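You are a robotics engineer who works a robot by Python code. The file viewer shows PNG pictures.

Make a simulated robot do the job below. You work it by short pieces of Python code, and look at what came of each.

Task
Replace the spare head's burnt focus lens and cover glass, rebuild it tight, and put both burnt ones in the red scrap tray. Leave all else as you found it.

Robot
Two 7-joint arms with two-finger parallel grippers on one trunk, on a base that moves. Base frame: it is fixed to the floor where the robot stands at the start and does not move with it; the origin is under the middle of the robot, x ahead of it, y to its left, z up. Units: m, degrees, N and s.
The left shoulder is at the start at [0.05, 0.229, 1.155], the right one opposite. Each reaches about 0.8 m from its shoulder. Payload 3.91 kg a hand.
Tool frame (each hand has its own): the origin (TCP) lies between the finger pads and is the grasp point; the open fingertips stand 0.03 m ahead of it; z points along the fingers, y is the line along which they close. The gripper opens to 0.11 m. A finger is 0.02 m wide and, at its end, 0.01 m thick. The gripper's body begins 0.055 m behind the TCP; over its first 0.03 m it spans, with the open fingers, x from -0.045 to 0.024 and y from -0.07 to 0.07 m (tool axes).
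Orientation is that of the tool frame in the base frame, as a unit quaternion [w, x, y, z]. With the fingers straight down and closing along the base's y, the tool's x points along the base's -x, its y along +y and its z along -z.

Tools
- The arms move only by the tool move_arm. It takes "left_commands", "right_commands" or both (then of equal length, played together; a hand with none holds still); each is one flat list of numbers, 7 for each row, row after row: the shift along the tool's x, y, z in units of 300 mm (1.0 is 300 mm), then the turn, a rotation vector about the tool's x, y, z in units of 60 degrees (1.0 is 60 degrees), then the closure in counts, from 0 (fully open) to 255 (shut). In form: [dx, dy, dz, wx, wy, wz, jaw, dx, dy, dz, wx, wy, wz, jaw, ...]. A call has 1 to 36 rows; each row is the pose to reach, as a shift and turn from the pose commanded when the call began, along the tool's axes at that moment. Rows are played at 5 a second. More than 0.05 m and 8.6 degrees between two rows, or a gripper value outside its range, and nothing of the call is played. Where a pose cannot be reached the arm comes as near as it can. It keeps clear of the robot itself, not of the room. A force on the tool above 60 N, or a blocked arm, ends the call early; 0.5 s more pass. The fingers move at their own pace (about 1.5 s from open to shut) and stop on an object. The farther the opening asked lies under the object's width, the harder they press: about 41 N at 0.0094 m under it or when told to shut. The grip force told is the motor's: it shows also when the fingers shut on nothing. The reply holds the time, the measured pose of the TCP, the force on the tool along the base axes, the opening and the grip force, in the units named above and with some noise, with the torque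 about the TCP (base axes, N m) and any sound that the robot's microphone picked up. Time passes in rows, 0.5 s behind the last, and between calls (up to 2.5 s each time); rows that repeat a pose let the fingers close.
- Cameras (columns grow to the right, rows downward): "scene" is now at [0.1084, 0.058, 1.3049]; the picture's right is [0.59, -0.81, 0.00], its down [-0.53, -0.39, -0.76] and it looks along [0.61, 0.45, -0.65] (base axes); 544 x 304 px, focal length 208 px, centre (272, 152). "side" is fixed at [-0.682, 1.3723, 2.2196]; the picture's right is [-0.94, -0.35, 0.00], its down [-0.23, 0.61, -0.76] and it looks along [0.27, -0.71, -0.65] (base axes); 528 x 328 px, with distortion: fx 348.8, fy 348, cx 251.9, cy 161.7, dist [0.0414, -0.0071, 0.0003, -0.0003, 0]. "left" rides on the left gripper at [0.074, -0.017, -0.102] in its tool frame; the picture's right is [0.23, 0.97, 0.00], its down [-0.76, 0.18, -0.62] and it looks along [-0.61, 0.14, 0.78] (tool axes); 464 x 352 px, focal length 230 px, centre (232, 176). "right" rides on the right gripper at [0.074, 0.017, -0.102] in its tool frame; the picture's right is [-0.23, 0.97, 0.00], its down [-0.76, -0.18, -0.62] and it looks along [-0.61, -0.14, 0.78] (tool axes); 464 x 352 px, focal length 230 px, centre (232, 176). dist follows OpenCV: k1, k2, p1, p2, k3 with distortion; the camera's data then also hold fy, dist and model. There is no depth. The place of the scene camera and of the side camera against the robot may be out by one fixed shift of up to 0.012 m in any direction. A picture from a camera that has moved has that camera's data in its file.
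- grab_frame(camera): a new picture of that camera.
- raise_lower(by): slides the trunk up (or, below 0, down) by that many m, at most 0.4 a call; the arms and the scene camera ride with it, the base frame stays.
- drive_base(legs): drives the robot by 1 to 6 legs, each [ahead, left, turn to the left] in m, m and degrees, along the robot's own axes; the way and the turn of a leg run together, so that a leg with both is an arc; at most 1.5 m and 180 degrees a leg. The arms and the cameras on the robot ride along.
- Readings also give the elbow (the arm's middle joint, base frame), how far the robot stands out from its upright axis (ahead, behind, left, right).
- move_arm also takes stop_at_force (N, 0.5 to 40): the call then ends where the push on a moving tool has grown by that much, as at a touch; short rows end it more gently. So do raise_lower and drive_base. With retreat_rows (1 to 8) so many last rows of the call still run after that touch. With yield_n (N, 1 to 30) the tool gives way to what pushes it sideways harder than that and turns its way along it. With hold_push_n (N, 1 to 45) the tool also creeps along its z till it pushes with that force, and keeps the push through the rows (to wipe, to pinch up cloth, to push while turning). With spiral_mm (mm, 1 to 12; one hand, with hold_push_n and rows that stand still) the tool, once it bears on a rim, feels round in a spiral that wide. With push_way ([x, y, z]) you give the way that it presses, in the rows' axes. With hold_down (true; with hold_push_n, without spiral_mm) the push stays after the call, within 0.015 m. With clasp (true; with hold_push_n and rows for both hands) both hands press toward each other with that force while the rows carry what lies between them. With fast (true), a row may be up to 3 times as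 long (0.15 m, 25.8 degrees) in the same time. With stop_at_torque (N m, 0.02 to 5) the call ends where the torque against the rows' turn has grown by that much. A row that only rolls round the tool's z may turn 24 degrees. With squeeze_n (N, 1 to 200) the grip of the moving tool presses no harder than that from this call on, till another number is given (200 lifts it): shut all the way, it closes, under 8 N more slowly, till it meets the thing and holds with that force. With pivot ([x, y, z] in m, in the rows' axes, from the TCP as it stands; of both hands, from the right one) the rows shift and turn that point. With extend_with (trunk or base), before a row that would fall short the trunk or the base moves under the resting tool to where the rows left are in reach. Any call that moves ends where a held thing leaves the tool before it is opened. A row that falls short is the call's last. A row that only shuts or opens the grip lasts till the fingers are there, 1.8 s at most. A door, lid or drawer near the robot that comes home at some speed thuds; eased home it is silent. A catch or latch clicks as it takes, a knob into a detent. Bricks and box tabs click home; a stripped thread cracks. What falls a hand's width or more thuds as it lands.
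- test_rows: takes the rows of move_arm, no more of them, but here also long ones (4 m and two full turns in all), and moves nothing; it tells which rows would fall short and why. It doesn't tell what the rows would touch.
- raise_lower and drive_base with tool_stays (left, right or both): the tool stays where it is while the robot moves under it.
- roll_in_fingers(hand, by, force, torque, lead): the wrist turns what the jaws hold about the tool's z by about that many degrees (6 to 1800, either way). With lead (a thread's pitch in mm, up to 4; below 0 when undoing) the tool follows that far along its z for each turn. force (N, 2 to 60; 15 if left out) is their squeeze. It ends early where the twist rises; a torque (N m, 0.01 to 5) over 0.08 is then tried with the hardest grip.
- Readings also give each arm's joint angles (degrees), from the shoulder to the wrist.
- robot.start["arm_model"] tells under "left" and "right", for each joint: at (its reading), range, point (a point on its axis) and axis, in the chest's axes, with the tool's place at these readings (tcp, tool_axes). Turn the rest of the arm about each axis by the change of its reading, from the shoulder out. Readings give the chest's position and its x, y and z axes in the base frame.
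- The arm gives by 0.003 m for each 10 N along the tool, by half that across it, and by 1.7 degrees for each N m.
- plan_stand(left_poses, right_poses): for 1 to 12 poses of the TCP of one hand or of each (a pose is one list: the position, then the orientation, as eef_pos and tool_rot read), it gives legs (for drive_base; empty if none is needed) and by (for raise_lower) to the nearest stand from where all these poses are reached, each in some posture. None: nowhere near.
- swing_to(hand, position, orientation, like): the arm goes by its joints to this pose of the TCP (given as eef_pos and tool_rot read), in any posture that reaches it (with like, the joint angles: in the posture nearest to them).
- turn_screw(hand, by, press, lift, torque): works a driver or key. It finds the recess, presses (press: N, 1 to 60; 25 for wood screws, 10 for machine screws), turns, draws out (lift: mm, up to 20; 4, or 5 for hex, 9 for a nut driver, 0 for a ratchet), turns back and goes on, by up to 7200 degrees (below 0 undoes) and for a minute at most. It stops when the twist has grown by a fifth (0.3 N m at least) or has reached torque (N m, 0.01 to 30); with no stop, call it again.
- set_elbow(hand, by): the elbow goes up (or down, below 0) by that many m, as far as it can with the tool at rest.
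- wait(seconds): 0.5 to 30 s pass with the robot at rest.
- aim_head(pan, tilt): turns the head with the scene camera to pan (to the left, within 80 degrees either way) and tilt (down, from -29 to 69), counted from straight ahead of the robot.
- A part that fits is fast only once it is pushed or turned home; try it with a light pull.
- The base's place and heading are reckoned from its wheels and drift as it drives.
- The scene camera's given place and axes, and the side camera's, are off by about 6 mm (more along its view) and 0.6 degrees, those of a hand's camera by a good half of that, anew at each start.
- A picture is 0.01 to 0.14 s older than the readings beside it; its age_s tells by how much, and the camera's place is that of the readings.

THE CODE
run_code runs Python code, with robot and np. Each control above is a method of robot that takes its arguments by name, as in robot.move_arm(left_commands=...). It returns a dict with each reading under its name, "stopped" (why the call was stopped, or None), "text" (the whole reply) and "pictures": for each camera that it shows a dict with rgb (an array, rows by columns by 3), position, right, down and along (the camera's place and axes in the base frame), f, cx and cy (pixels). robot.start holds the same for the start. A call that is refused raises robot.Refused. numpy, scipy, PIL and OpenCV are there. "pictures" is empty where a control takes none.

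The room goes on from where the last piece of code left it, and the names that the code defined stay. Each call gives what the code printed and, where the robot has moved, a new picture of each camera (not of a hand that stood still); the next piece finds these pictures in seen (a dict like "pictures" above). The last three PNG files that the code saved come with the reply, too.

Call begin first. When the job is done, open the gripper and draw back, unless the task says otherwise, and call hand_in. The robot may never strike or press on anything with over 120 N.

Request:
begin()

```text
The code runs in /workdir/runs/start0.
t: 0.0
left_eef_pos: [0.3331, 0.4009, 1.1244]
left_tool_rot: [0.0, 0.001, 1.0, -0.002]
left_ft_force: [-0.7, 0.0, 0.5]
left_ft_torque: [0.0, 0.0, -0.01]
left_gripper_width: 0.11
left_finger_force: 0.0
left_joint angles: [5.6, 110.8, 11.6, 113.7, 116.1, -96.7, 26.3]
left_elbow: [0.0584, 0.516, 1.2706]
right_eef_pos: [0.3986, -0.3176, 1.111]
right_tool_rot: [0.0, 0.001, 1.0, 0.001]
right_ft_force: [0.1, -0.4, 0.4]
right_ft_torque: [0.0, -0.01, 0.0]
right_gripper_width: 0.1103
right_finger_force: 0.2
right_joint angles: [100.1, 65.8, -74.7, 108.6, -77.6, 111.6, -134.1]
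right_elbow: [0.1933, -0.5018, 1.1854]
trunk travel left (down, up): [-0.375, 0.128]
robot x, y, heading: [0.0004, -0.0009, 0.1]
stands out: [0.447, 0.295, 0.588, 0.57]
chest position: [0.0002, 0.0001, 1.1549]
chest axes: [[1.0, 0.0, 0.0], [0.0, 1.0, 0.0], [0.0, 0.0, 1.0]]
head pan, tilt: [36.2, 40.7]
at 0 s; pictures: scene, right, left, side
```

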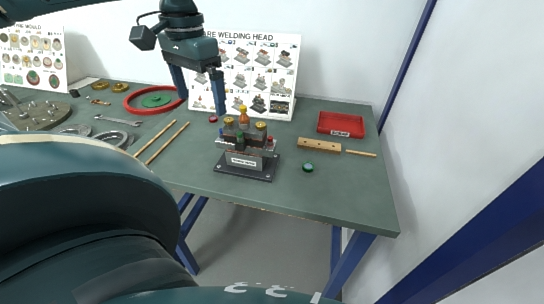

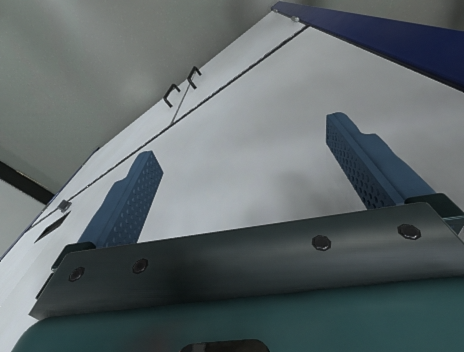

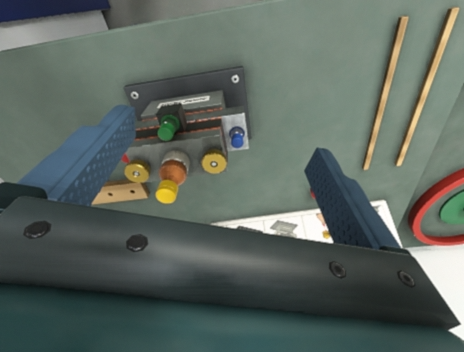

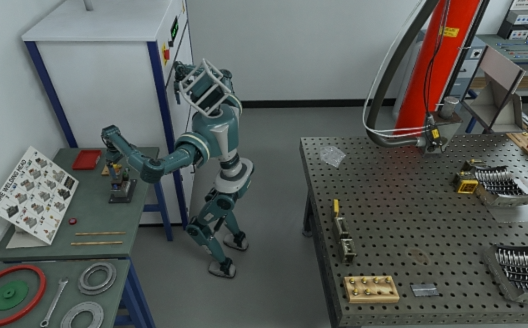

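```python
from PIL import Image
import cv2, json
print(robot.start.keys())
P=robot.start['pictures']
for k,v in P.items():
    print(k,{a:(b if a!='rgb' else b.shape) for a,b in v.items()})
def save(name,img,s=3,box=None):
    im=Image.fromarray(img)
    if box: im=im.crop(box)
    im=im.resize((int(im.width*s),int(im.height*s)),Image.LANCZOS)
    im.save(name)
save('a.png',P['scene']['rgb'],6,(160,20,400,200))
save('b.png',P['left']['rgb'],3)
print(robot.start['arm_model'])
```

```text
dict_keys(['stopped', 'text', 't', 'left_eef_pos', 'left_tool_rot', 'left_ft_force', 'left_ft_torque', 'left_gripper_width', 'left_finger_force', 'left_joint angles', 'left_elbow', 'right_eef_pos', 'right_tool_rot', 'right_ft_force', 'right_ft_torque', 'right_gripper_width', 'right_finger_force', 'right_joint angles', 'right_elbow', 'trunk travel left (down, up)', 'robot x, y, heading', 'stands out', 'chest position', 'chest axes', 'head pan, tilt', 'pictures', 'arm_model'])
scene {'position': array([0.1084, 0.058 , 1.3049]), 'right': array([ 0.5912, -0.8066,  0.    ]), 'down': array([-0.5258, -0.3854, -0.7583]), 'along': array([ 0.6116,  0.4483, -0.6519]), 'f': 208.4, 'cx': 272.0, 'cy': 152.0, 'age_s': 0.051, 'rgb': (304, 544, 3)}
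right {'position': array([ 0.3259, -0.3019,  1.2118]), 'right': array([0.2288, 0.9735, 0.0012]), 'down': array([ 0.7609, -0.1796,  0.6236]), 'along': array([ 0.6072, -0.1418, -0.7817]), 'f': 230.5, 'cx': 232.0, 'cy': 176.0, 'age_s': 0.047, 'rgb': (352, 464, 3)}
left {'position': array([0.2591, 0.3843, 1.2246]), 'right': array([-0.2258,  0.9742, -0.0017]), 'down': array([0.7627, 0.178 , 0.6219]), 'along': array([ 0.6061,  0.139 , -0.7831]), 'f': 230.5, 'cx': 232.0, 'cy': 176.0, 'age_s': 0.051, 'rgb': (352, 464, 3)}
side {'position': array([-0.682 ,  1.3723,  2.2196]), 'right': array([-0.9368, -0.3499,  0.    ]), 'down': array([-0.2263,  0.6059, -0.7627]), 'along': array([ 0.2669, -0.7144, -0.6468]), 'f': 348.8, 'cx': 251.9, 'cy': 161.7, 'fy': 348.0, 'dist': array([ 0.0414, -0.0071,  0.0003, -0.0003,  0.    ]), 'model': 'radial', 'age_s': 0.042, 'rgb': (328, 528, 3)}
{'left': {'at': [5.6, 110.78, 11.55, 113.72, 116.13, -96.66, 26.32], 'range': [[-66.0, 170.0], [-23.0, 147.0], [-147.0, 147.0], [2.0, 144.0], [-164.0, 164.0], [-115.0, 115.0], [-172.0, 172.0]], 'point': [[0.05, 0.1646, 0.0], [0.05, 0.229, 0.0], [0.0468, 0.316, 0.0328], [0.0584, 0.5174, 0.1151], [0.1509, 0.4916, 0.135], [0.3324, 0.4016, 0.1587], [0.3324, 0.4016, 0.1037]], 'axis': [[0.0, -1.0, 0.0], [0.9952, 0.0, 0.0976], [0.0346, -0.935, -0.353], [0.2887, 0.3475, -0.8921], [-0.8899, 0.4411, -0.1162], [-0.4442, -0.8959, 0.0009], [0.0002, 0.0009, 1.0]], 'slides': [False, False, False, False, False, False, False], 'tcp': [0.3324, 0.4015, -0.0313], 'tool_axes': [[-1.0, 0.0009, 0.0002], [0.0009, 1.0, -0.0009], [-0.0002, -0.0009, -1.0]]}, 'right': {'at': [100.08, 65.76, -74.74, 108.58, -77.55, 111.6, -134.14], 'range': [[-66.0, 170.0], [-23.0, 147.0], [-147.0, 147.0], [2.0, 144.0], [-164.0, 164.0], [-115.0, 115.0], [-172.0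, 172.0]], 'point': [[0.05, -0.1646, 0.0], [0.05, -0.229, 0.0], [0.0876, -0.3138, 0.0067], [0.1917, -0.5037, 0.0305], [0.2669, -0.4546, 0.0699], [0.3992, -0.3187, 0.1451], [0.3992, -0.3187, 0.0901]], 'axis': [[0.0, -1.0, 0.0], [0.175, 0.0, -0.9846], [0.4042, -0.9118, 0.0718], [-0.4051, -0.1081, 0.9078], [0.6486, 0.6659, 0.3687], [-0.7166, 0.6975, 0.0007], [-0.0001, 0.0009, -1.0]], 'slides': [False, False, False, False, False, False, False], 'tcp': [0.3991, -0.3186, -0.0449], 'tool_axes': [[-1.0, 0.0016, 0.0001], [0.0016, 1.0, 0.0009], [-0.0001, 0.0009, -1.0]]}}
at 0 s; pictures: a.png, b.png
```

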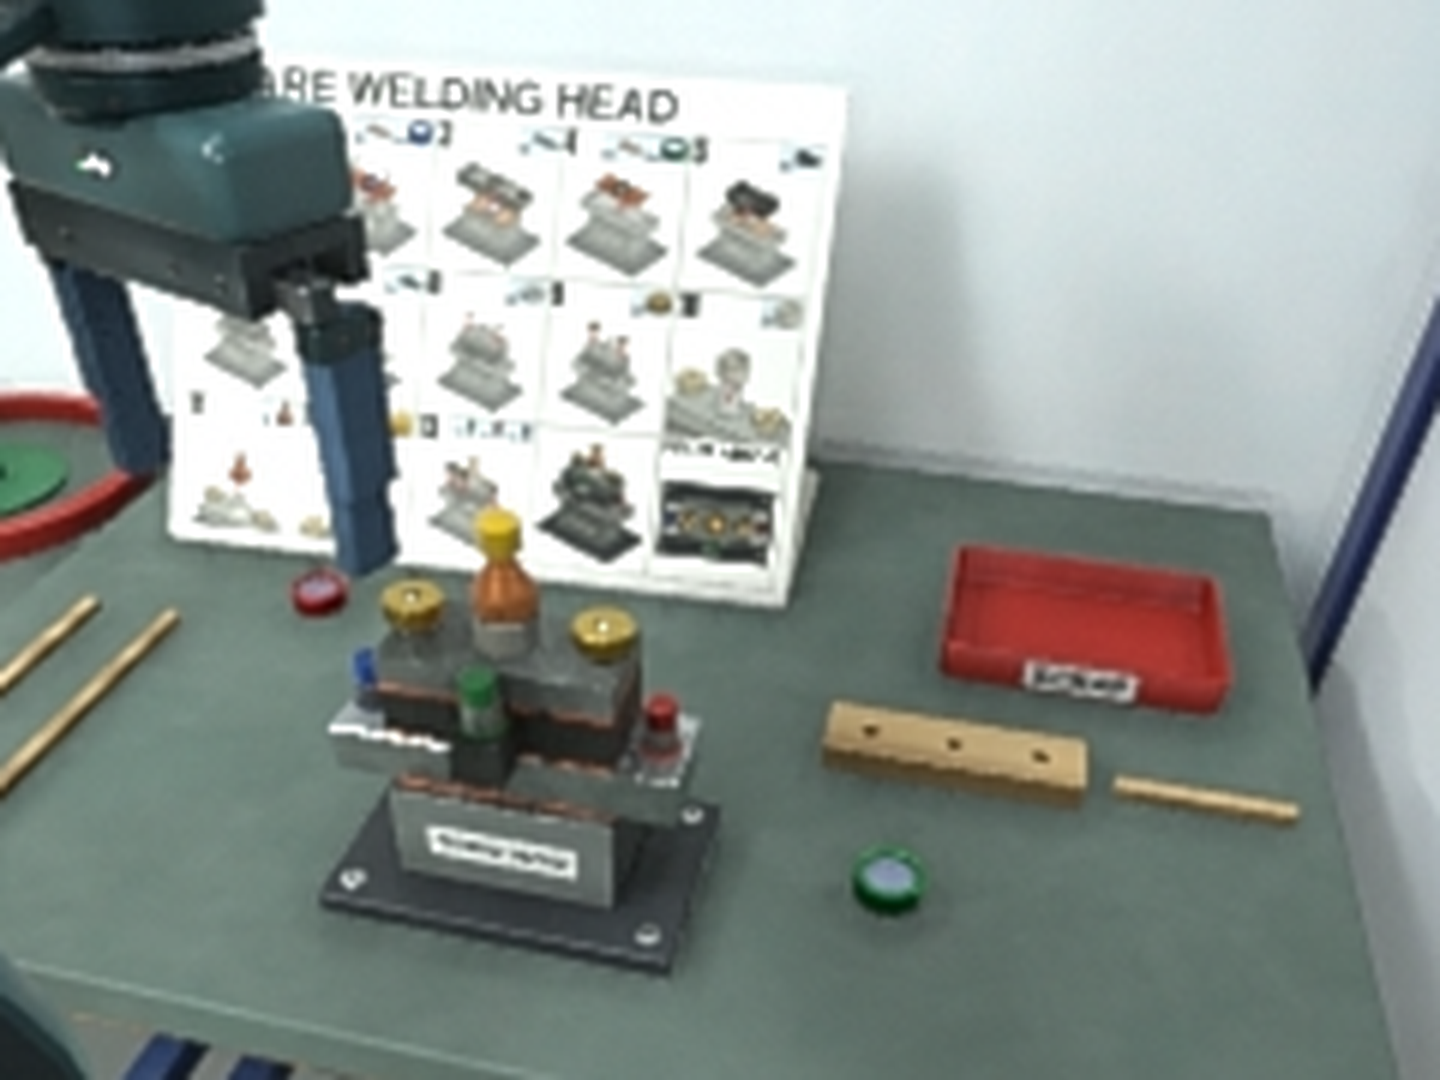

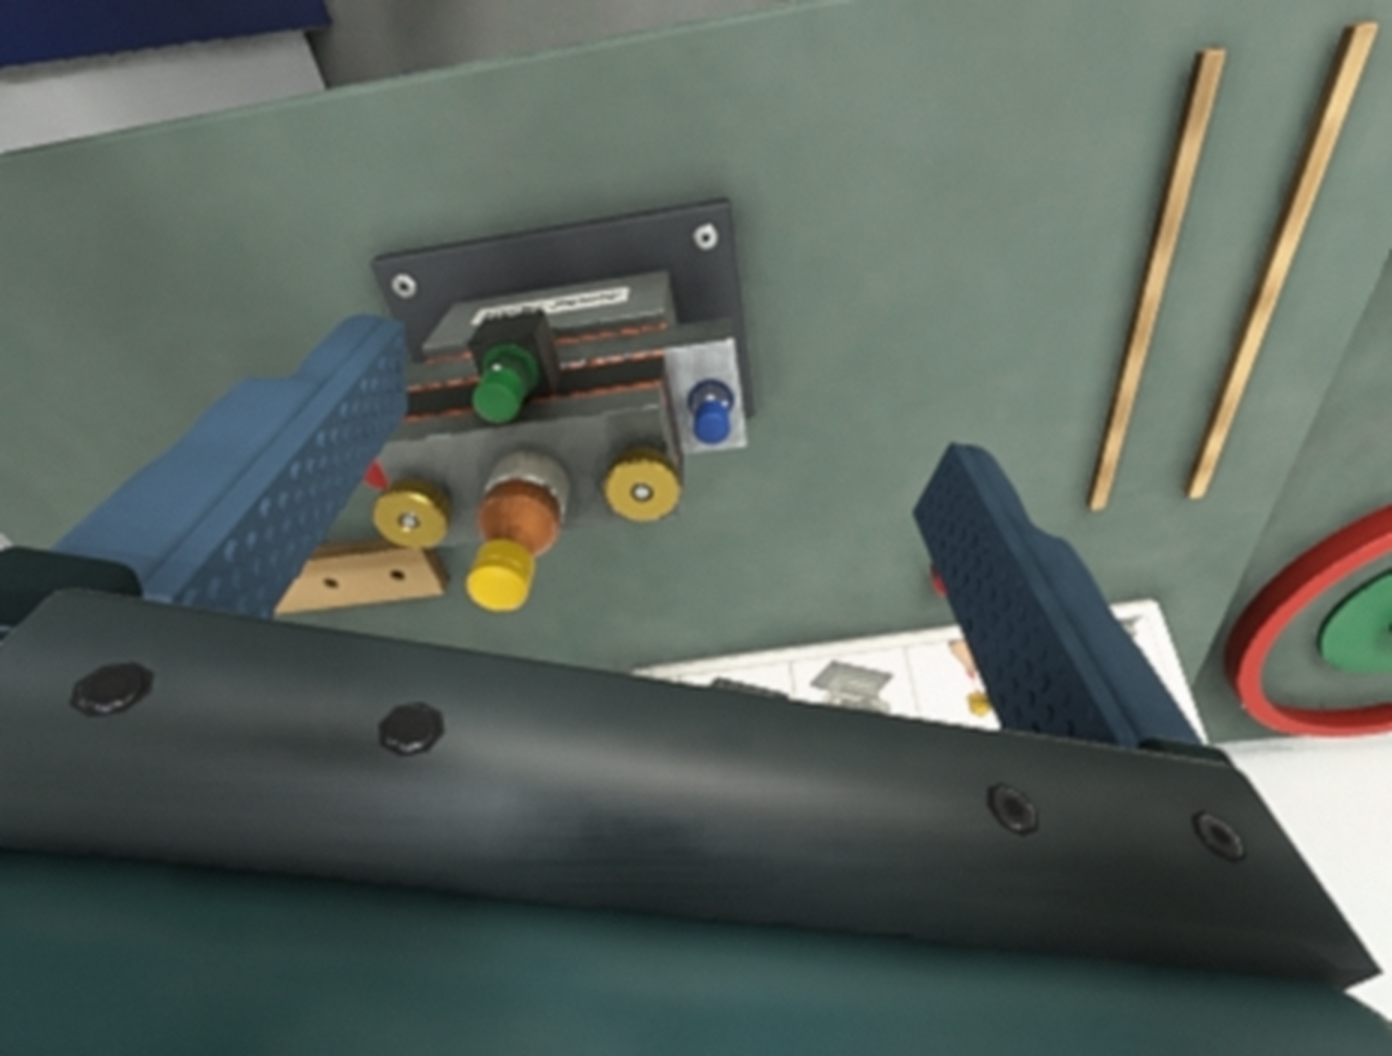

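```python
from scipy.spatial.transform import Rotation as R
import time
def q2R(q): return R.from_quat([q[1],q[2],q[3],q[0]])
def R2q(r):
    q=r.as_quat(); return [q[3],q[0],q[1],q[2]]
def ray(c,u,v):
    x=(u-c['cx'])/c['f']; y=(v-c['cy'])/c.get('fy',c['f'])
    if 'dist' in c:
        p=cv2.undistortPoints(np.array([[[u,v]]],float),np.array([[c['f'],0,c['cx']],[0,c['fy'],c['cy']],[0,0,1]]),np.array(c['dist']))[0,0]; x,y=p
    d=np.array(c['along'])+x*np.array(c['right'])+y*np.array(c['down'])
    return np.array(c['position']),d/np.linalg.norm(d)
def tri(*obs):
    A=np.zeros((3,3));b=np.zeros(3);rs=[]
    for c,u,v in obs:
        o,d=ray(c,u,v);M=np.eye(3)-np.outer(d,d);A+=M;b+=M@o;rs.append((o,M))
    p=np.linalg.solve(A,b)
    return p.round(4),[round(float(np.linalg.norm(M@(p-o))),4) for o,M in rs]
def onz(c,u,v,z):
    o,d=ray(c,u,v);return (o+d*(z-o[2])/d[2]).round(4)
def proj(c,p):
    q=np.array(p)-c['position'];z=q@c['along']
    return np.array([c['cx']+c['f']*(q@c['right'])/z,c['cy']+c.get('fy',c['f'])*(q@c['down'])/z])
S=P['scene'];L=P['left']
def s(u,v): return (S,160+u/6,20+v/6)
def l(u,v): return (L,u/3,v/3)
print('yellow',tri(s(497,518),l(497,583)))
print('nutL',tri(s(413,595),l(642,492)))
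print('nutR',tri(s(604,626),l(410,521)))
print('green',tri(s(478,678),l(497,400)))
print('blue',tri(s(364,655),l(712,425)))
print('scrL',tri(s(352,877),l(705,237)))
print('scrR',tri(s(648,935),l(404,286)))
print('stick1',tri(s(176,614),l(1099,505)))
print('stick2',tri(s(95,600),l(1196,493)))
print('hole',tri(s(871,731),l(397,575)),tri(s(954,744),l(331,582)))
```

```text
yellow (array([0.4071, 0.3585, 1.078 ]), [0.0013, 0.0013])
nutL (array([0.3938, 0.3964, 1.0381]), [0.0009, 0.0009])
nutR (array([0.423 , 0.3213, 1.0377]), [0.0, 0.0])
green (array([0.3759, 0.3459, 1.0289]), [0.0011, 0.0011])
blue (array([0.3806, 0.4175, 1.008 ]), [0.0009, 0.0009])
scrL (array([0.3434, 0.4069, 0.9145]), [0.0006, 0.0006])
scrR (array([0.3943, 0.2802, 0.9138]), [0.0001, 0.0001])
stick1 (array([0.4379, 0.6609, 0.9066]), [0.0013, 0.0013])
stick2 (array([0.4147, 0.703 , 0.9126]), [0.0011, 0.0011])
hole (array([0.5721, 0.2723, 0.9165]), [0.0011, 0.0011]) (array([0.5865, 0.2333, 0.9171]), [0.0011, 0.0011])
at 0 s; pictures: none, as the robot has not moved
```

```python
zt=0.905
for n,(u,v) in dict(boardL=(170,540),boardR=(788,605),trayFL=(940,680),trayFR=(1225,715),redlens=(320,600),greenlens=(888,888),rackL=(825,765),rackR=(1085,800),rodL=(1115,785),rodR=(1297,815),backR=(1268,515),baseFL=(322,908),baseFR=(668,972),baseBR=(720,815)).items():
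    print(n,onz(*s(u,v),zt))
print('edge',onz(*l(0,152),zt),onz(*l(830,0),zt),onz(S,399,232,zt),onz(S,190,189,zt))
print('sticks',onz(*l(1212,50),zt+.005),onz(*l(1099,505),zt+.005),onz(*l(1362,27),zt+.005),onz(*l(1196,493),zt+.005))
save('a.png',P['side']['rgb'],5,(0,60,280,328))
save('b.png',P['scene']['rgb'],3)
```

```text
boardL [0.4932 0.7389 0.905 ]
boardR [0.6617 0.3782 0.905 ]
trayFL [0.6462 0.2702 0.905 ]
trayFR [0.7067 0.1342 0.905 ]
redlens [0.5012 0.6066 0.905 ]
greenlens [0.4876 0.2153 0.905 ]
rackL [0.5459 0.2832 0.905 ]
rackR [0.5977 0.1672 0.905 ]
rodL [0.6172 0.1597 0.905 ]
rodR [0.6474 0.0808 0.905 ]
backR [0.9429 0.1813 0.905 ]
baseFL [0.3284 0.4114 0.905 ]
baseFR [0.389  0.2658 0.905 ]
baseBR [0.4835 0.3044 0.905 ]
edge [0.3786 0.1164 0.905 ] [0.254 0.433 0.905] [ 0.435  -0.0231  0.905 ] [0.2536 0.4125 0.905 ]
sticks [0.2359 0.5768 0.91  ] [0.4347 0.6583 0.91  ] [0.2173 0.6258 0.91  ] [0.415  0.7061 0.91  ]
at 0 s; pictures: a.png, b.png
```

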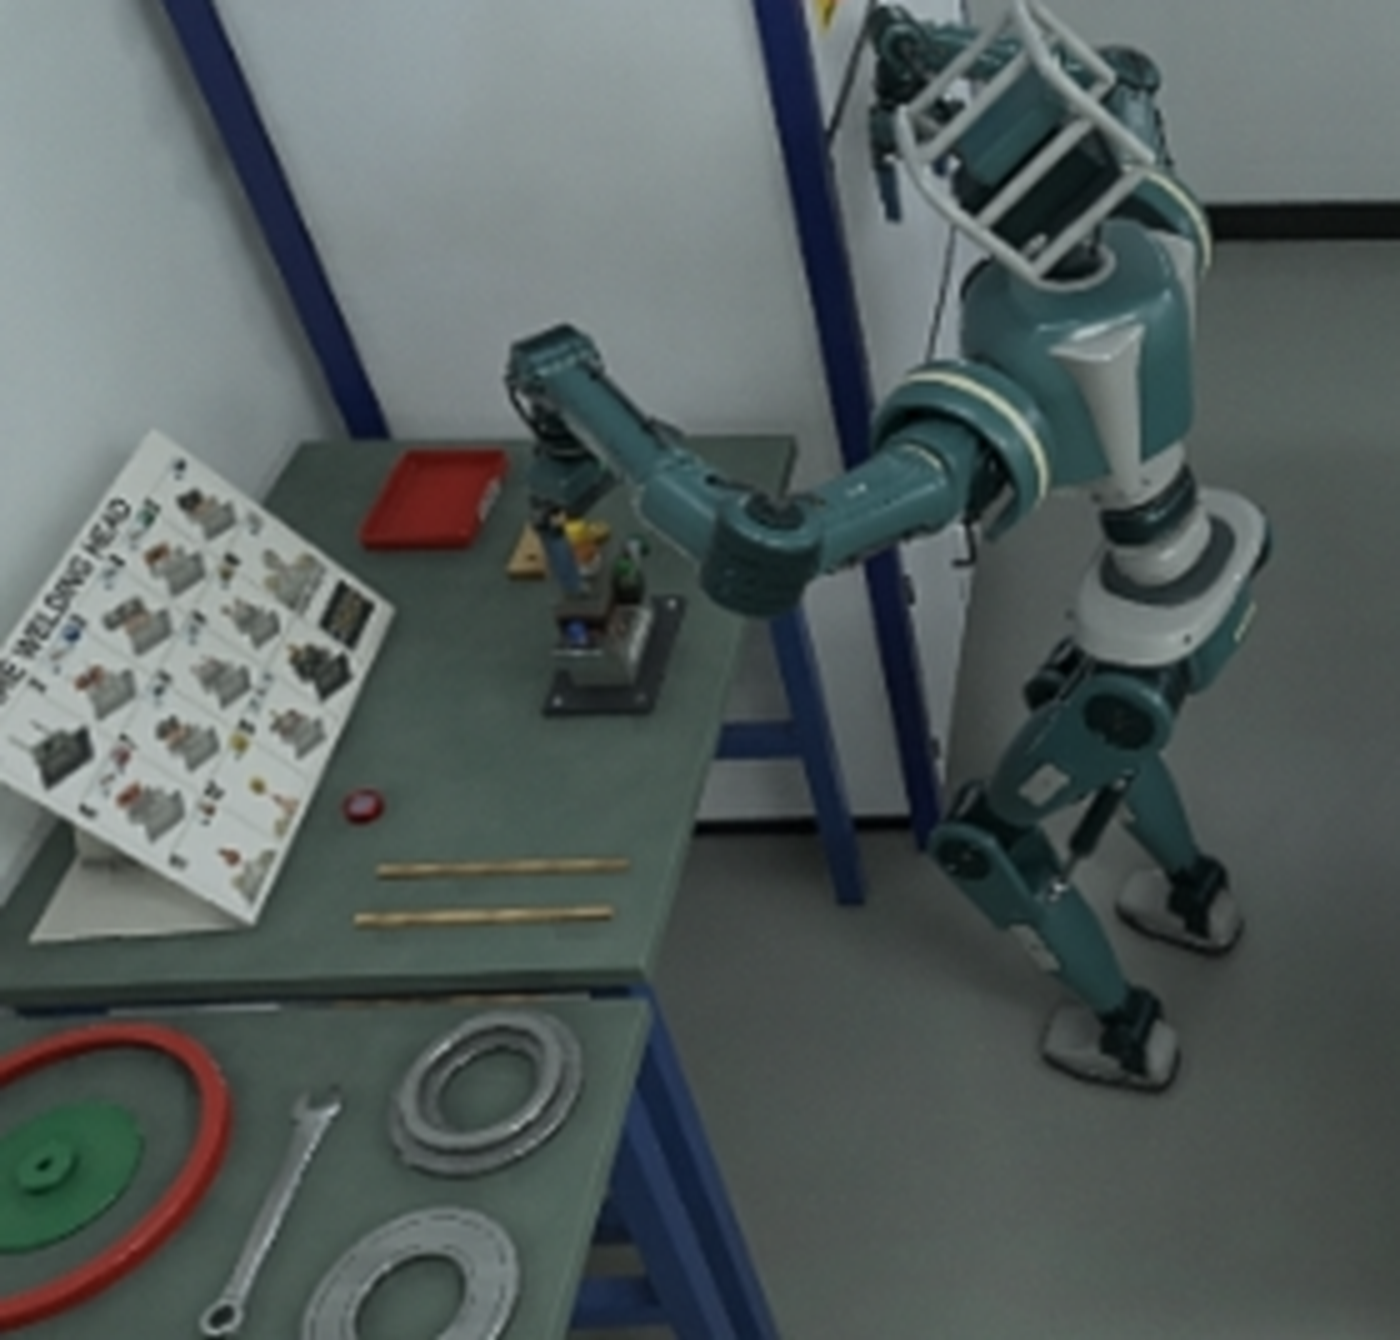

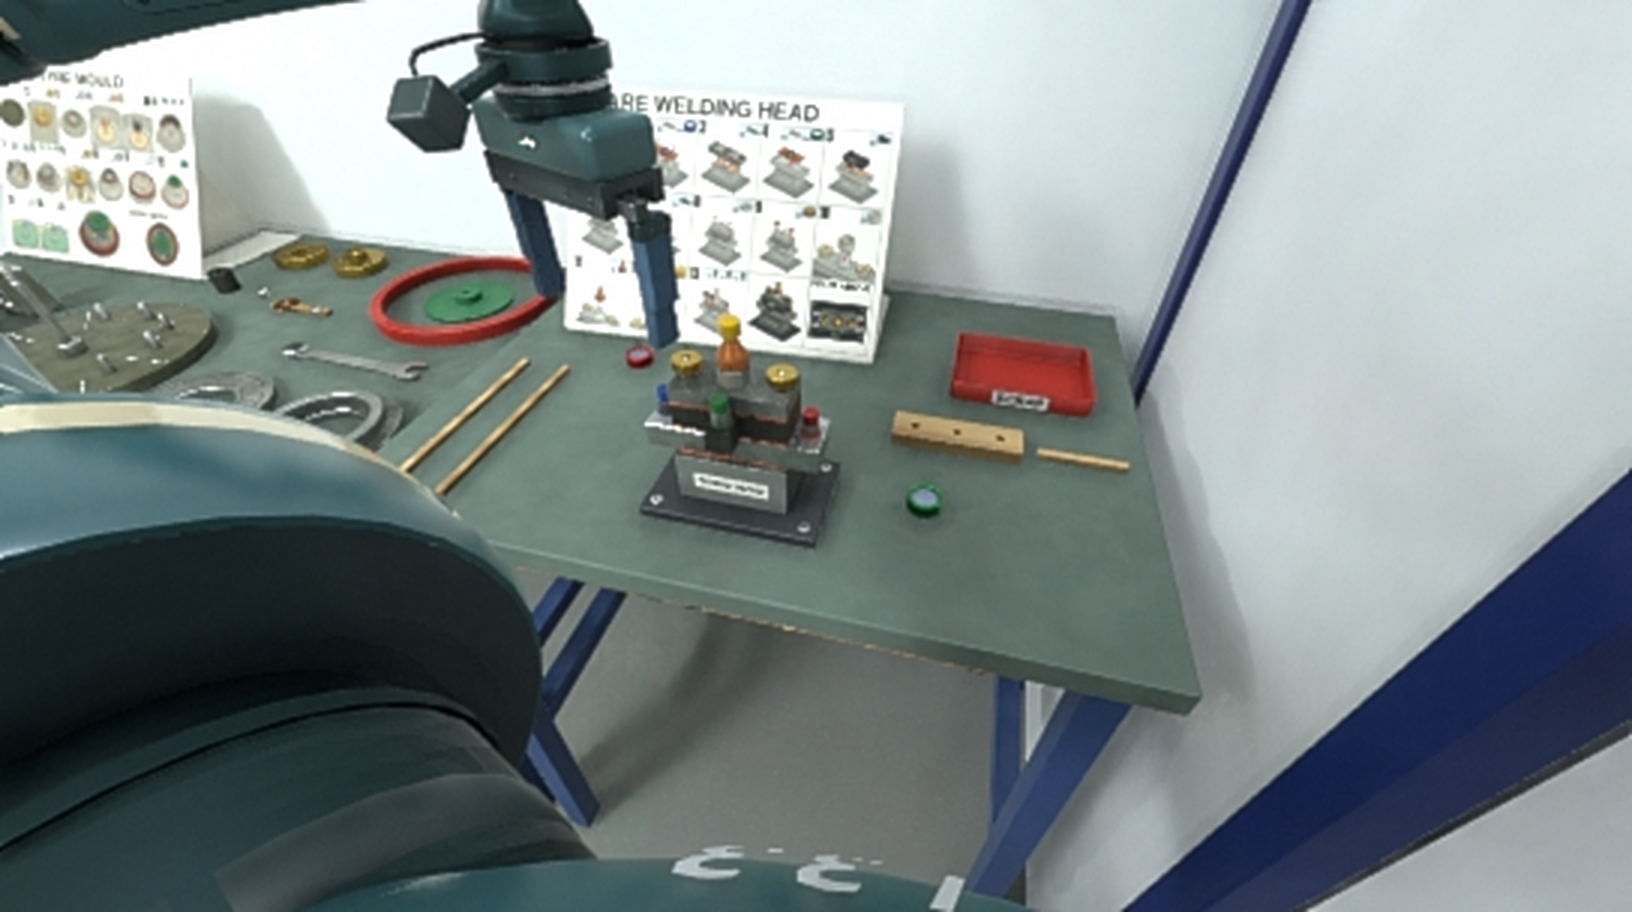

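```python
SD=P['side']
print(tri(s(847,88),(SD,155/5,60+430/5)), tri(s(788,605),(SD,395/5,60+608/5)), tri(s(170,540),(SD,253/5,60+925/5)))
ST={'r':robot.start,'cmdp':np.array(robot.start['left_eef_pos']),'cmdR':q2R(robot.start['left_tool_rot']),'jaw':0}
def pos(): return np.array(ST['r']['left_eef_pos'])
def rot(): return q2R(ST['r']['left_tool_rot'])
def show(r):
    Rm=q2R(r['left_tool_rot']).as_matrix()
    print('t',r['t'],'stop:',r['stopped'],'| p',r['left_eef_pos'],'yaw',round(float(np.degrees(np.arctan2(-Rm[1,0],-Rm[0,0]))),1),'z',Rm[:,2].round(3),'F',r['left_ft_force'],'T',r['left_ft_torque'],'w',r['left_gripper_width'],'g',r['left_finger_force'],'J',r['left_joint angles'])
    std=('t:','left_','right_','trunk','robot x','stands','chest','head pan')
    for ln in r['text'].split('\n'):
        if not ln.startswith(std) and ln.strip(): print('   >>',ln)
R0=R.from_matrix(np.diag([-1.,1,-1]))
def ori(yaw,pitch=0,roll=0):
    # yaw about base z; pitch>0 tilts the fingers ahead (toward tool -x)
    return R.from_euler('z',yaw,degrees=True)*R.from_euler('y',-pitch,degrees=True)*R.from_euler('x',roll,degrees=True)*R0
CAMT=np.array([0.074,-0.017,-0.102])
def rows_for(wps,jaw,step=0.04,astep=7.5,p0=None,r0=None):
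    p0=ST['cmdp'] if p0 is None else p0; r0=ST['cmdR'] if r0 is None else r0
    rows=[];pp,rp=p0,r0
    for (p,r) in wps:
        p=np.array(p,float)
        dv=(rp.inv()*r).as_rotvec()
        n=max(1,int(np.ceil(max(np.linalg.norm(p-pp)/step,np.degrees(np.linalg.norm(dv))/astep)-1e-6)))
        for i in range(1,n+1):
            pi=pp+(p-pp)*i/n; ri=rp*R.from_rotvec(dv*i/n)
            rows.append(list(r0.inv().apply(pi-p0)/0.3)+list(np.degrees((r0.inv()*ri).as_rotvec())/60)+[jaw])
        pp,rp=p,r
    return rows
def flat(rows): return [float(x) for r in rows for x in r]
def test(wps):
    rows=rows_for(wps,ST['jaw'],step=5,astep=360)
    r=robot.test_rows(left_commands=flat(rows)); print(r['text'])
test([([0.38,0.52,1.15],ori(25,40))])
```

```text
(array([0.8255, 0.4567, 1.1442]), [0.0023, 0.0023]) (array([0.6909, 0.3933, 0.888 ]), [0.0034, 0.0034]) (array([0.5152, 0.7729, 0.8876]), [0.0038, 0.0038])
every row is in reach
at 0 s; pictures: scene, side
```

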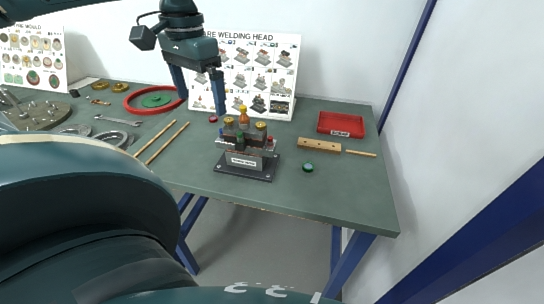

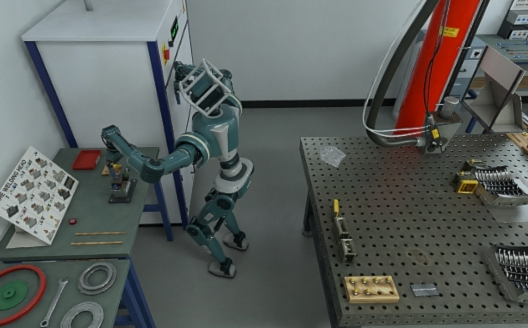

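```python
LOG=[]
def upd(r,quiet=False):
    ST['r']=r; LOG.append({k:v for k,v in r.items() if k!='pictures'})
    if not quiet: show(r)
    return r
def go(wps,jaw=None,step=0.03,astep=7,hold=0,quiet=False,**kw):
    if jaw is not None: ST['jaw']=jaw
    rows=rows_for(wps,ST['jaw'],step,astep,pos(),rot())
    rows+= [rows[-1]]*hold
    assert len(rows)<=36,len(rows)
    return upd(robot.move_arm(left_commands=flat(rows),**kw),quiet)
def grab(c='left'):
    r=robot.grab_frame(camera=c); return r['pictures'][c]
def saver(name,c,s=3,box=None):
    im=Image.fromarray(c['rgb'])
    if box: im=im.crop(box)
    im=im.resize((int(im.width*s),int(im.height*s)),Image.LANCZOS).rotate(180); im.save(name)
r=go([([0.34,0.45,1.17],ori(5,5)),([0.45,0.53,1.17],ori(20,30)),([0.55,0.56,1.14],ori(25,40))])
print(r['text'])
c=grab();B1=c
saver('a.png',c,3)
```

```text
t 2.9 stop: None | p [0.5504, 0.5613, 1.1393] yaw 24.7 z [ 0.58   0.272 -0.768] F [0.2, 0.3, -0.4] T [0.0, -0.01, 0.0] w 0.11 g 0.0 J [-27.2, 120.2, 21.6, 78.4, 97.3, -52.3, 32.9]
   >> left joints allow a turn about the tool's z of: [200.0, -140.0]
t: 2.9
left_eef_pos: [0.5504, 0.5613, 1.1393]
left_tool_rot: [0.332, -0.202, 0.918, 0.075]
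left_ft_force: [0.2, 0.3, -0.4]
left_ft_torque: [0.0, -0.01, 0.0]
left_gripper_width: 0.11
left_finger_force: 0.0
left_joint angles: [-27.2, 120.2, 21.6, 78.4, 97.3, -52.3, 32.9]
left_elbow: [0.1405, 0.4946, 1.2912]
right_eef_pos: [0.3987, -0.3175, 1.111]
right_tool_rot: [0.0, 0.001, 1.0, 0.0]
right_ft_force: [0.1, 0.2, 0.2]
right_ft_torque: [0.02, 0.0, -0.04]
right_gripper_width: 0.1103
right_finger_force: 0.0
right_joint angles: [100.1, 65.8, -74.7, 108.6, -77.6, 111.6, -134.1]
right_elbow: [0.1933, -0.5018, 1.1854]
left joints allow a turn about the tool's z of: [200.0, -140.0]
trunk travel left (down, up): [-0.375, 0.128]
robot x, y, heading: [0.0004, -0.0009, 0.1]
stands out: [0.602, 0.295, 0.631, 0.57]
chest position: [0.0002, 0.0001, 1.1549]
chest axes: [[1.0, 0.0, 0.0], [0.0, 1.0, 0.0], [0.0, 0.0, 1.0]]
head pan, tilt: [36.2, 40.7]
at 3 s; pictures: scene, left, side, a.png
```

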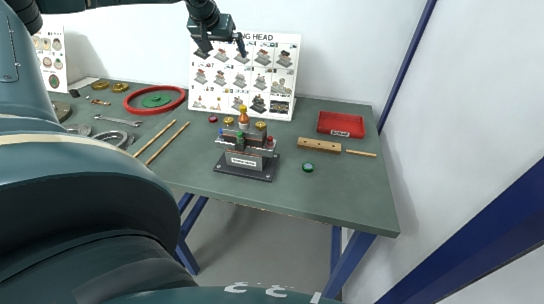

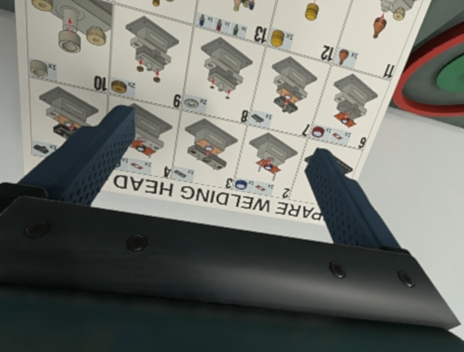

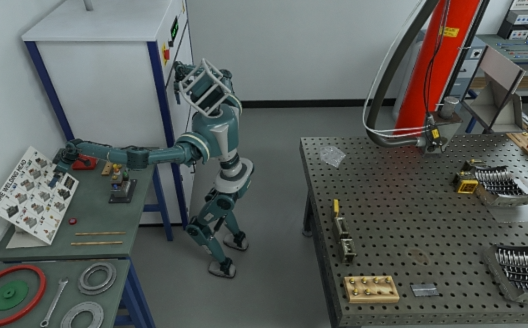

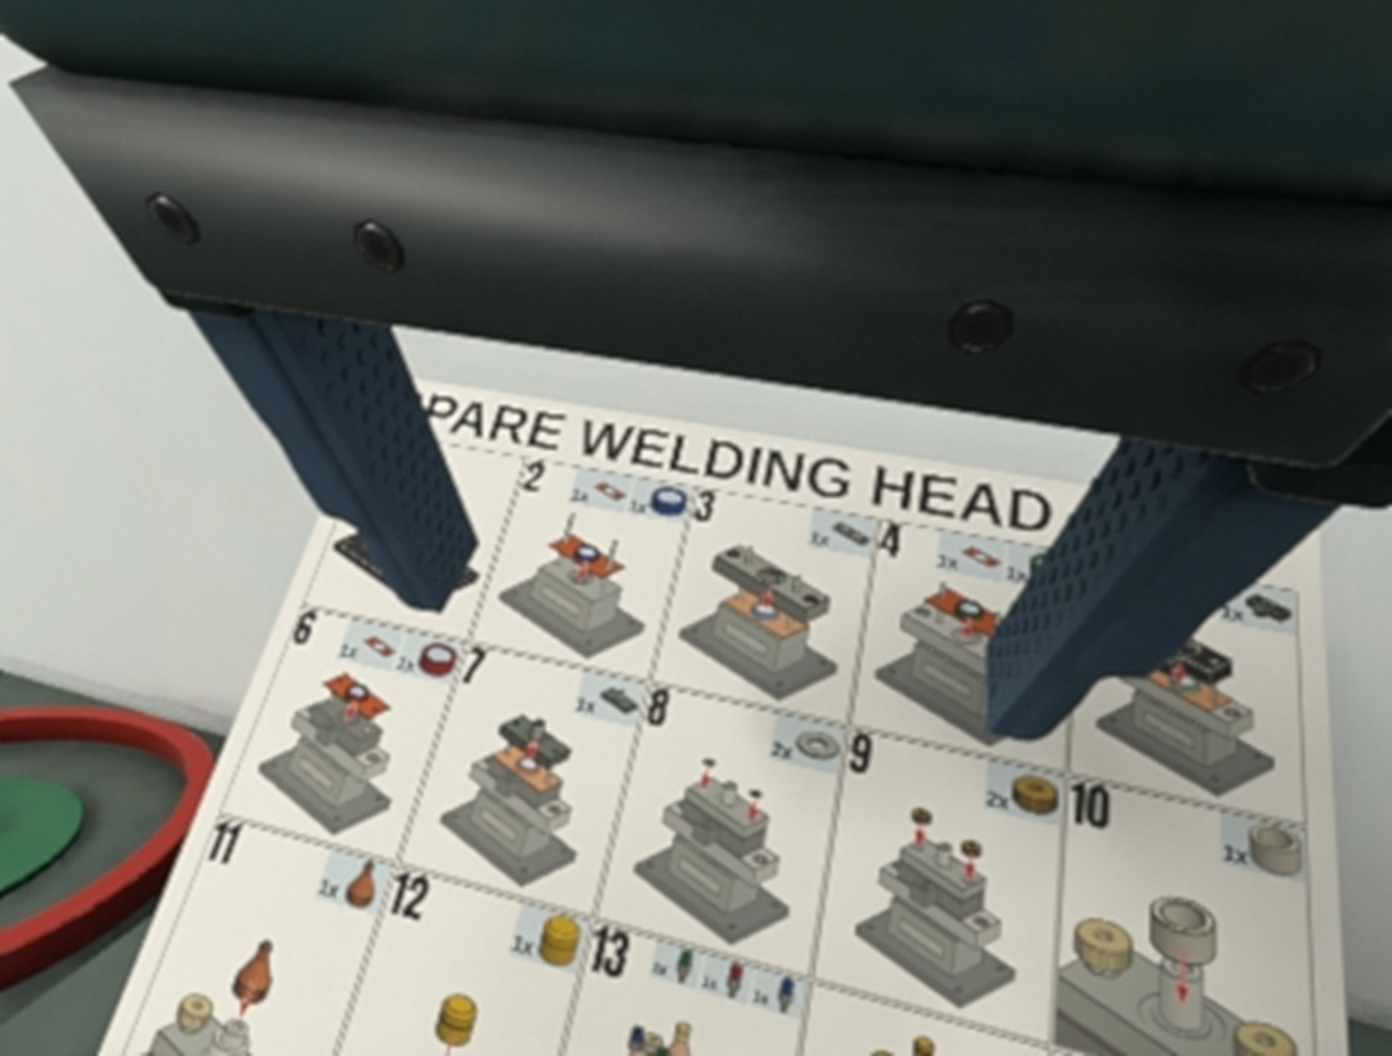

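```python
r=go([([0.535,0.585,1.07],ori(25,33))])
c=grab();B2=c
saver('a.png',c,3)
```

```text
t 4.0 stop: None | p [0.5344, 0.5855, 1.0704] yaw 24.8 z [ 0.499  0.236 -0.834] F [-0.1, 0.4, 0.6] T [-0.01, 0.0, 0.01] w 0.11 g 0.1 J [-32.9, 116.1, 20.7, 76.3, 99.7, -50.9, 27.6]
   >> left joints allow a turn about the tool's z of: [200.0, -150.0]
at 4 s; pictures: scene, left, side, a.png
```

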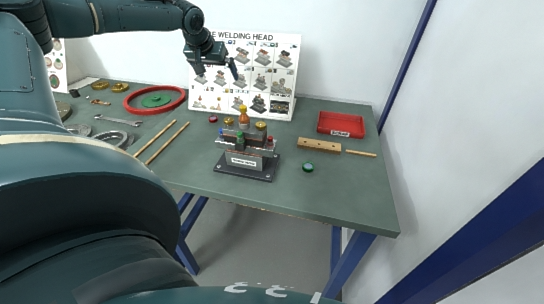

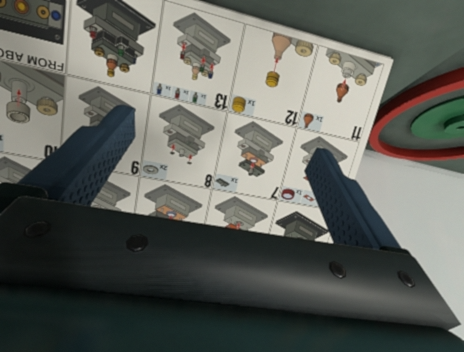

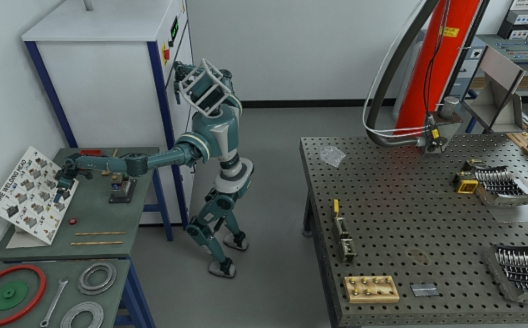

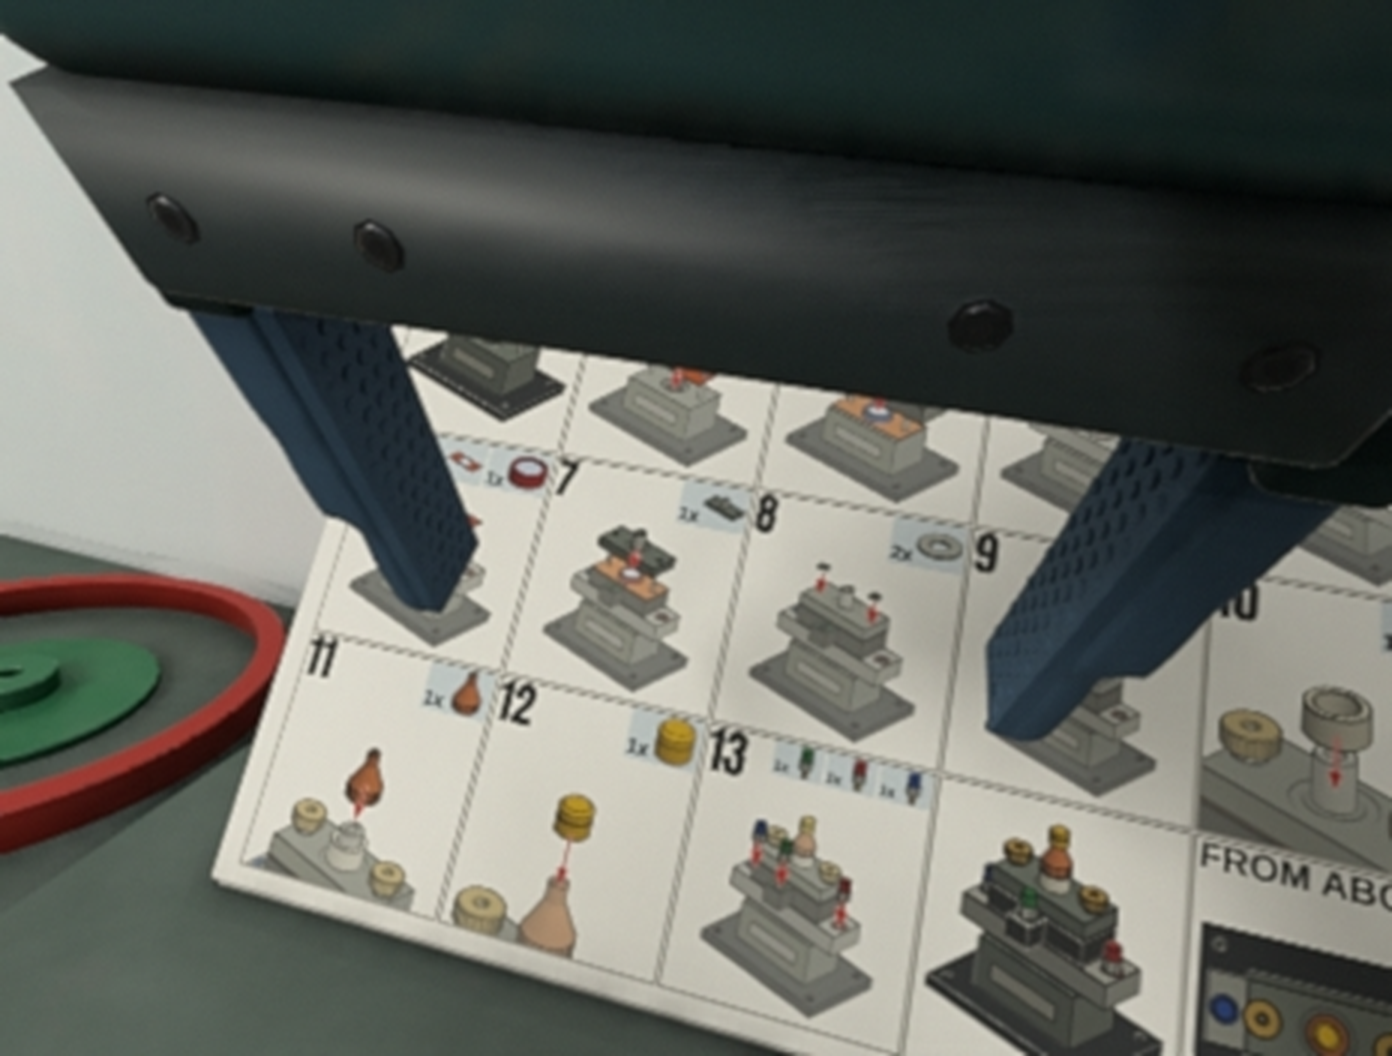

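```python
def rr(c,u,v,s=3): return (c,464-u/s,352-v/s)   # from a picture turned by 180 deg and enlarged
pts=[]
for a,b in [((437,660),(527,472)),((818,744),(938,546)),((559,941),(675,742)),((1180,915),(1337,702)),((457,1017),(575,817)),((254,980),(365,785)),((766,608),(879,411)),((532,765),(632,575))]:
    t=tri(rr(B1,*a),rr(B2,*b));print(t);pts.append(t[0])
pts=np.array(pts);cen=pts.mean(0);n=np.linalg.svd(pts-cen)[2][2]
if n[2]<0:n=-n
print(cen,n,(pts-cen)@n)
BN=n;BC=cen
BX=np.cross([0,0,1],BN);BX/=np.linalg.norm(BX);BY=np.cross(BN,BX)
print(BX,BY)
def onboard(c,u,v):
    o,d=ray(c,u,v);p=o+d*((BC-o)@BN)/(d@BN);return p
for nm,a in dict(BL=rr(B2,213,880),TR=rr(B1,1315,520),p8=rr(B1,720,850),p10=rr(B1,1180,980),p3=rr(B1,760,620),p11=rr(B2,350,820)).items():
    p=onboard(*a);print(nm,p.round(3),round((p-BC)@BX,3),round((p-BC)@BY,3))
```

```text
(array([0.613 , 0.7208, 1.0411]), [0.0004, 0.0004])
(array([0.6831, 0.5791, 1.0391]), [0.0005, 0.0005])
(array([0.6074, 0.6322, 0.9653]), [0.0003, 0.0003])
(array([0.7166, 0.4554, 1.0175]), [0.0002, 0.0002])
(array([0.5827, 0.6541, 0.9352]), [0.0, 0.0])
(array([0.5452, 0.7234, 0.9306]), [0.0003, 0.0003])
(array([0.6921, 0.6151, 1.0814]), [0.0001, 0.0001])
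(array([0.6245, 0.6723, 1.0108]), [0.0007, 0.0007])
[0.633075 0.63155  1.002625] [-0.78950573 -0.34723126  0.50607426] [ 0.00433014 -0.00282369  0.00115564  0.00274917 -0.00218077  0.00103463
 -0.00102262 -0.00324251]
[ 0.40259168 -0.91537967  0.        ] [0.46325009 0.20374129 0.86248991]
BL [0.506 0.758 0.891] -0.167 -0.129
TR [0.81  0.443 1.149] 0.244 0.17
p8 [0.648 0.595 1.002] 0.04 -0.001
p10 [0.71  0.451 0.999] 0.197 -0.004
p3 [0.688 0.615 1.077] 0.038 0.086
p11 [0.539 0.724 0.919] -0.122 -0.097
at 4 s; pictures: none, as the robot has not moved
```

```python
def warp(c,o,ex,ey,w,h,res):
    # o = centre, ex right, ey up
    W=int(w/res);H=int(h/res)
    X,Y=np.meshgrid((np.arange(W)-W/2+.5)*res,-(np.arange(H)-H/2+.5)*res)
    Pw=np.array(o)+X[...,None]*ex+Y[...,None]*ey-c['position']
    z=Pw@c['along'];u=c['cx']+c['f']*(Pw@c['right'])/z-.5;v=c['cy']+c['f']*(Pw@c['down'])/z-.5
    return cv2.remap(c['rgb'],u.astype(np.float32),v.astype(np.float32),cv2.INTER_LANCZOS4)
def boardpose(bx,by,d=0.195,pitch=33):
    r=ori(23.7,pitch); cam=BC+bx*BX+by*BY+d*BN
    return cam-r.apply(CAMT),r
BV={}
for i,bx in enumerate([-0.1,0.02,0.15]):
    p,r=boardpose(bx,0.09)
    go([(p,r)])
    c=grab();BV[(0,i)]=c
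    Image.fromarray(warp(c,BC+(bx+0.01)*BX+0.06*BY,BX,BY,0.2,0.17,0.00015)).save('abc'[i]+'.png')
```

```text
t 5.5 stop: None | p [0.5664, 0.6955, 1.1156] yaw 24.4 z [ 0.496  0.221 -0.84 ] F [-1.3, 0.0, -0.6] T [-0.03, 0.01, 0.02] w 0.11 g 0.0 J [-67.7, 131.4, 43.0, 13.3, 131.0, -66.0, -16.3]
   >> left hand out of reach, approached as far as the arm can: row 5 (row 5: joint 1 at its end (1 is at the shoulder); short by 0.017 m and 0.0 degrees)
   >> left joints allow a turn about the tool's z of: [150.0, -190.0]
t 6.8 stop: None | p [0.6061, 0.6505, 1.125] yaw 24.2 z [ 0.499  0.225 -0.837] F [-0.1, -0.3, -0.6] T [0.03, 0.0, 0.04] w 0.11 g 0.1 J [-67.0, 140.5, 10.0, 11.8, 163.4, -64.5, -13.8]
   >> left hand out of reach, approached as far as the arm can: row 3 (row 3: joint 1, 5 at its end (1 is at the shoulder); short by 0.012 m and 0.0 degrees)
   >> left joints allow a turn about the tool's z of: [160.0, -180.0]
t 8.6 stop: None | p [0.6812, 0.5092, 1.132] yaw 23.7 z [ 0.5    0.222 -0.837] F [0.6, -0.9, 0.2] T [0.01, -0.01, -0.01] w 0.11 g 0.1 J [-66.4, 147.0, 47.0, 25.9, 117.9, -63.3, 12.1]
   >> left joints allow a turn about the tool's z of: [180.0, -160.0]
at 9 s; pictures: scene, left, side, a.png, b.png, c.png
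```

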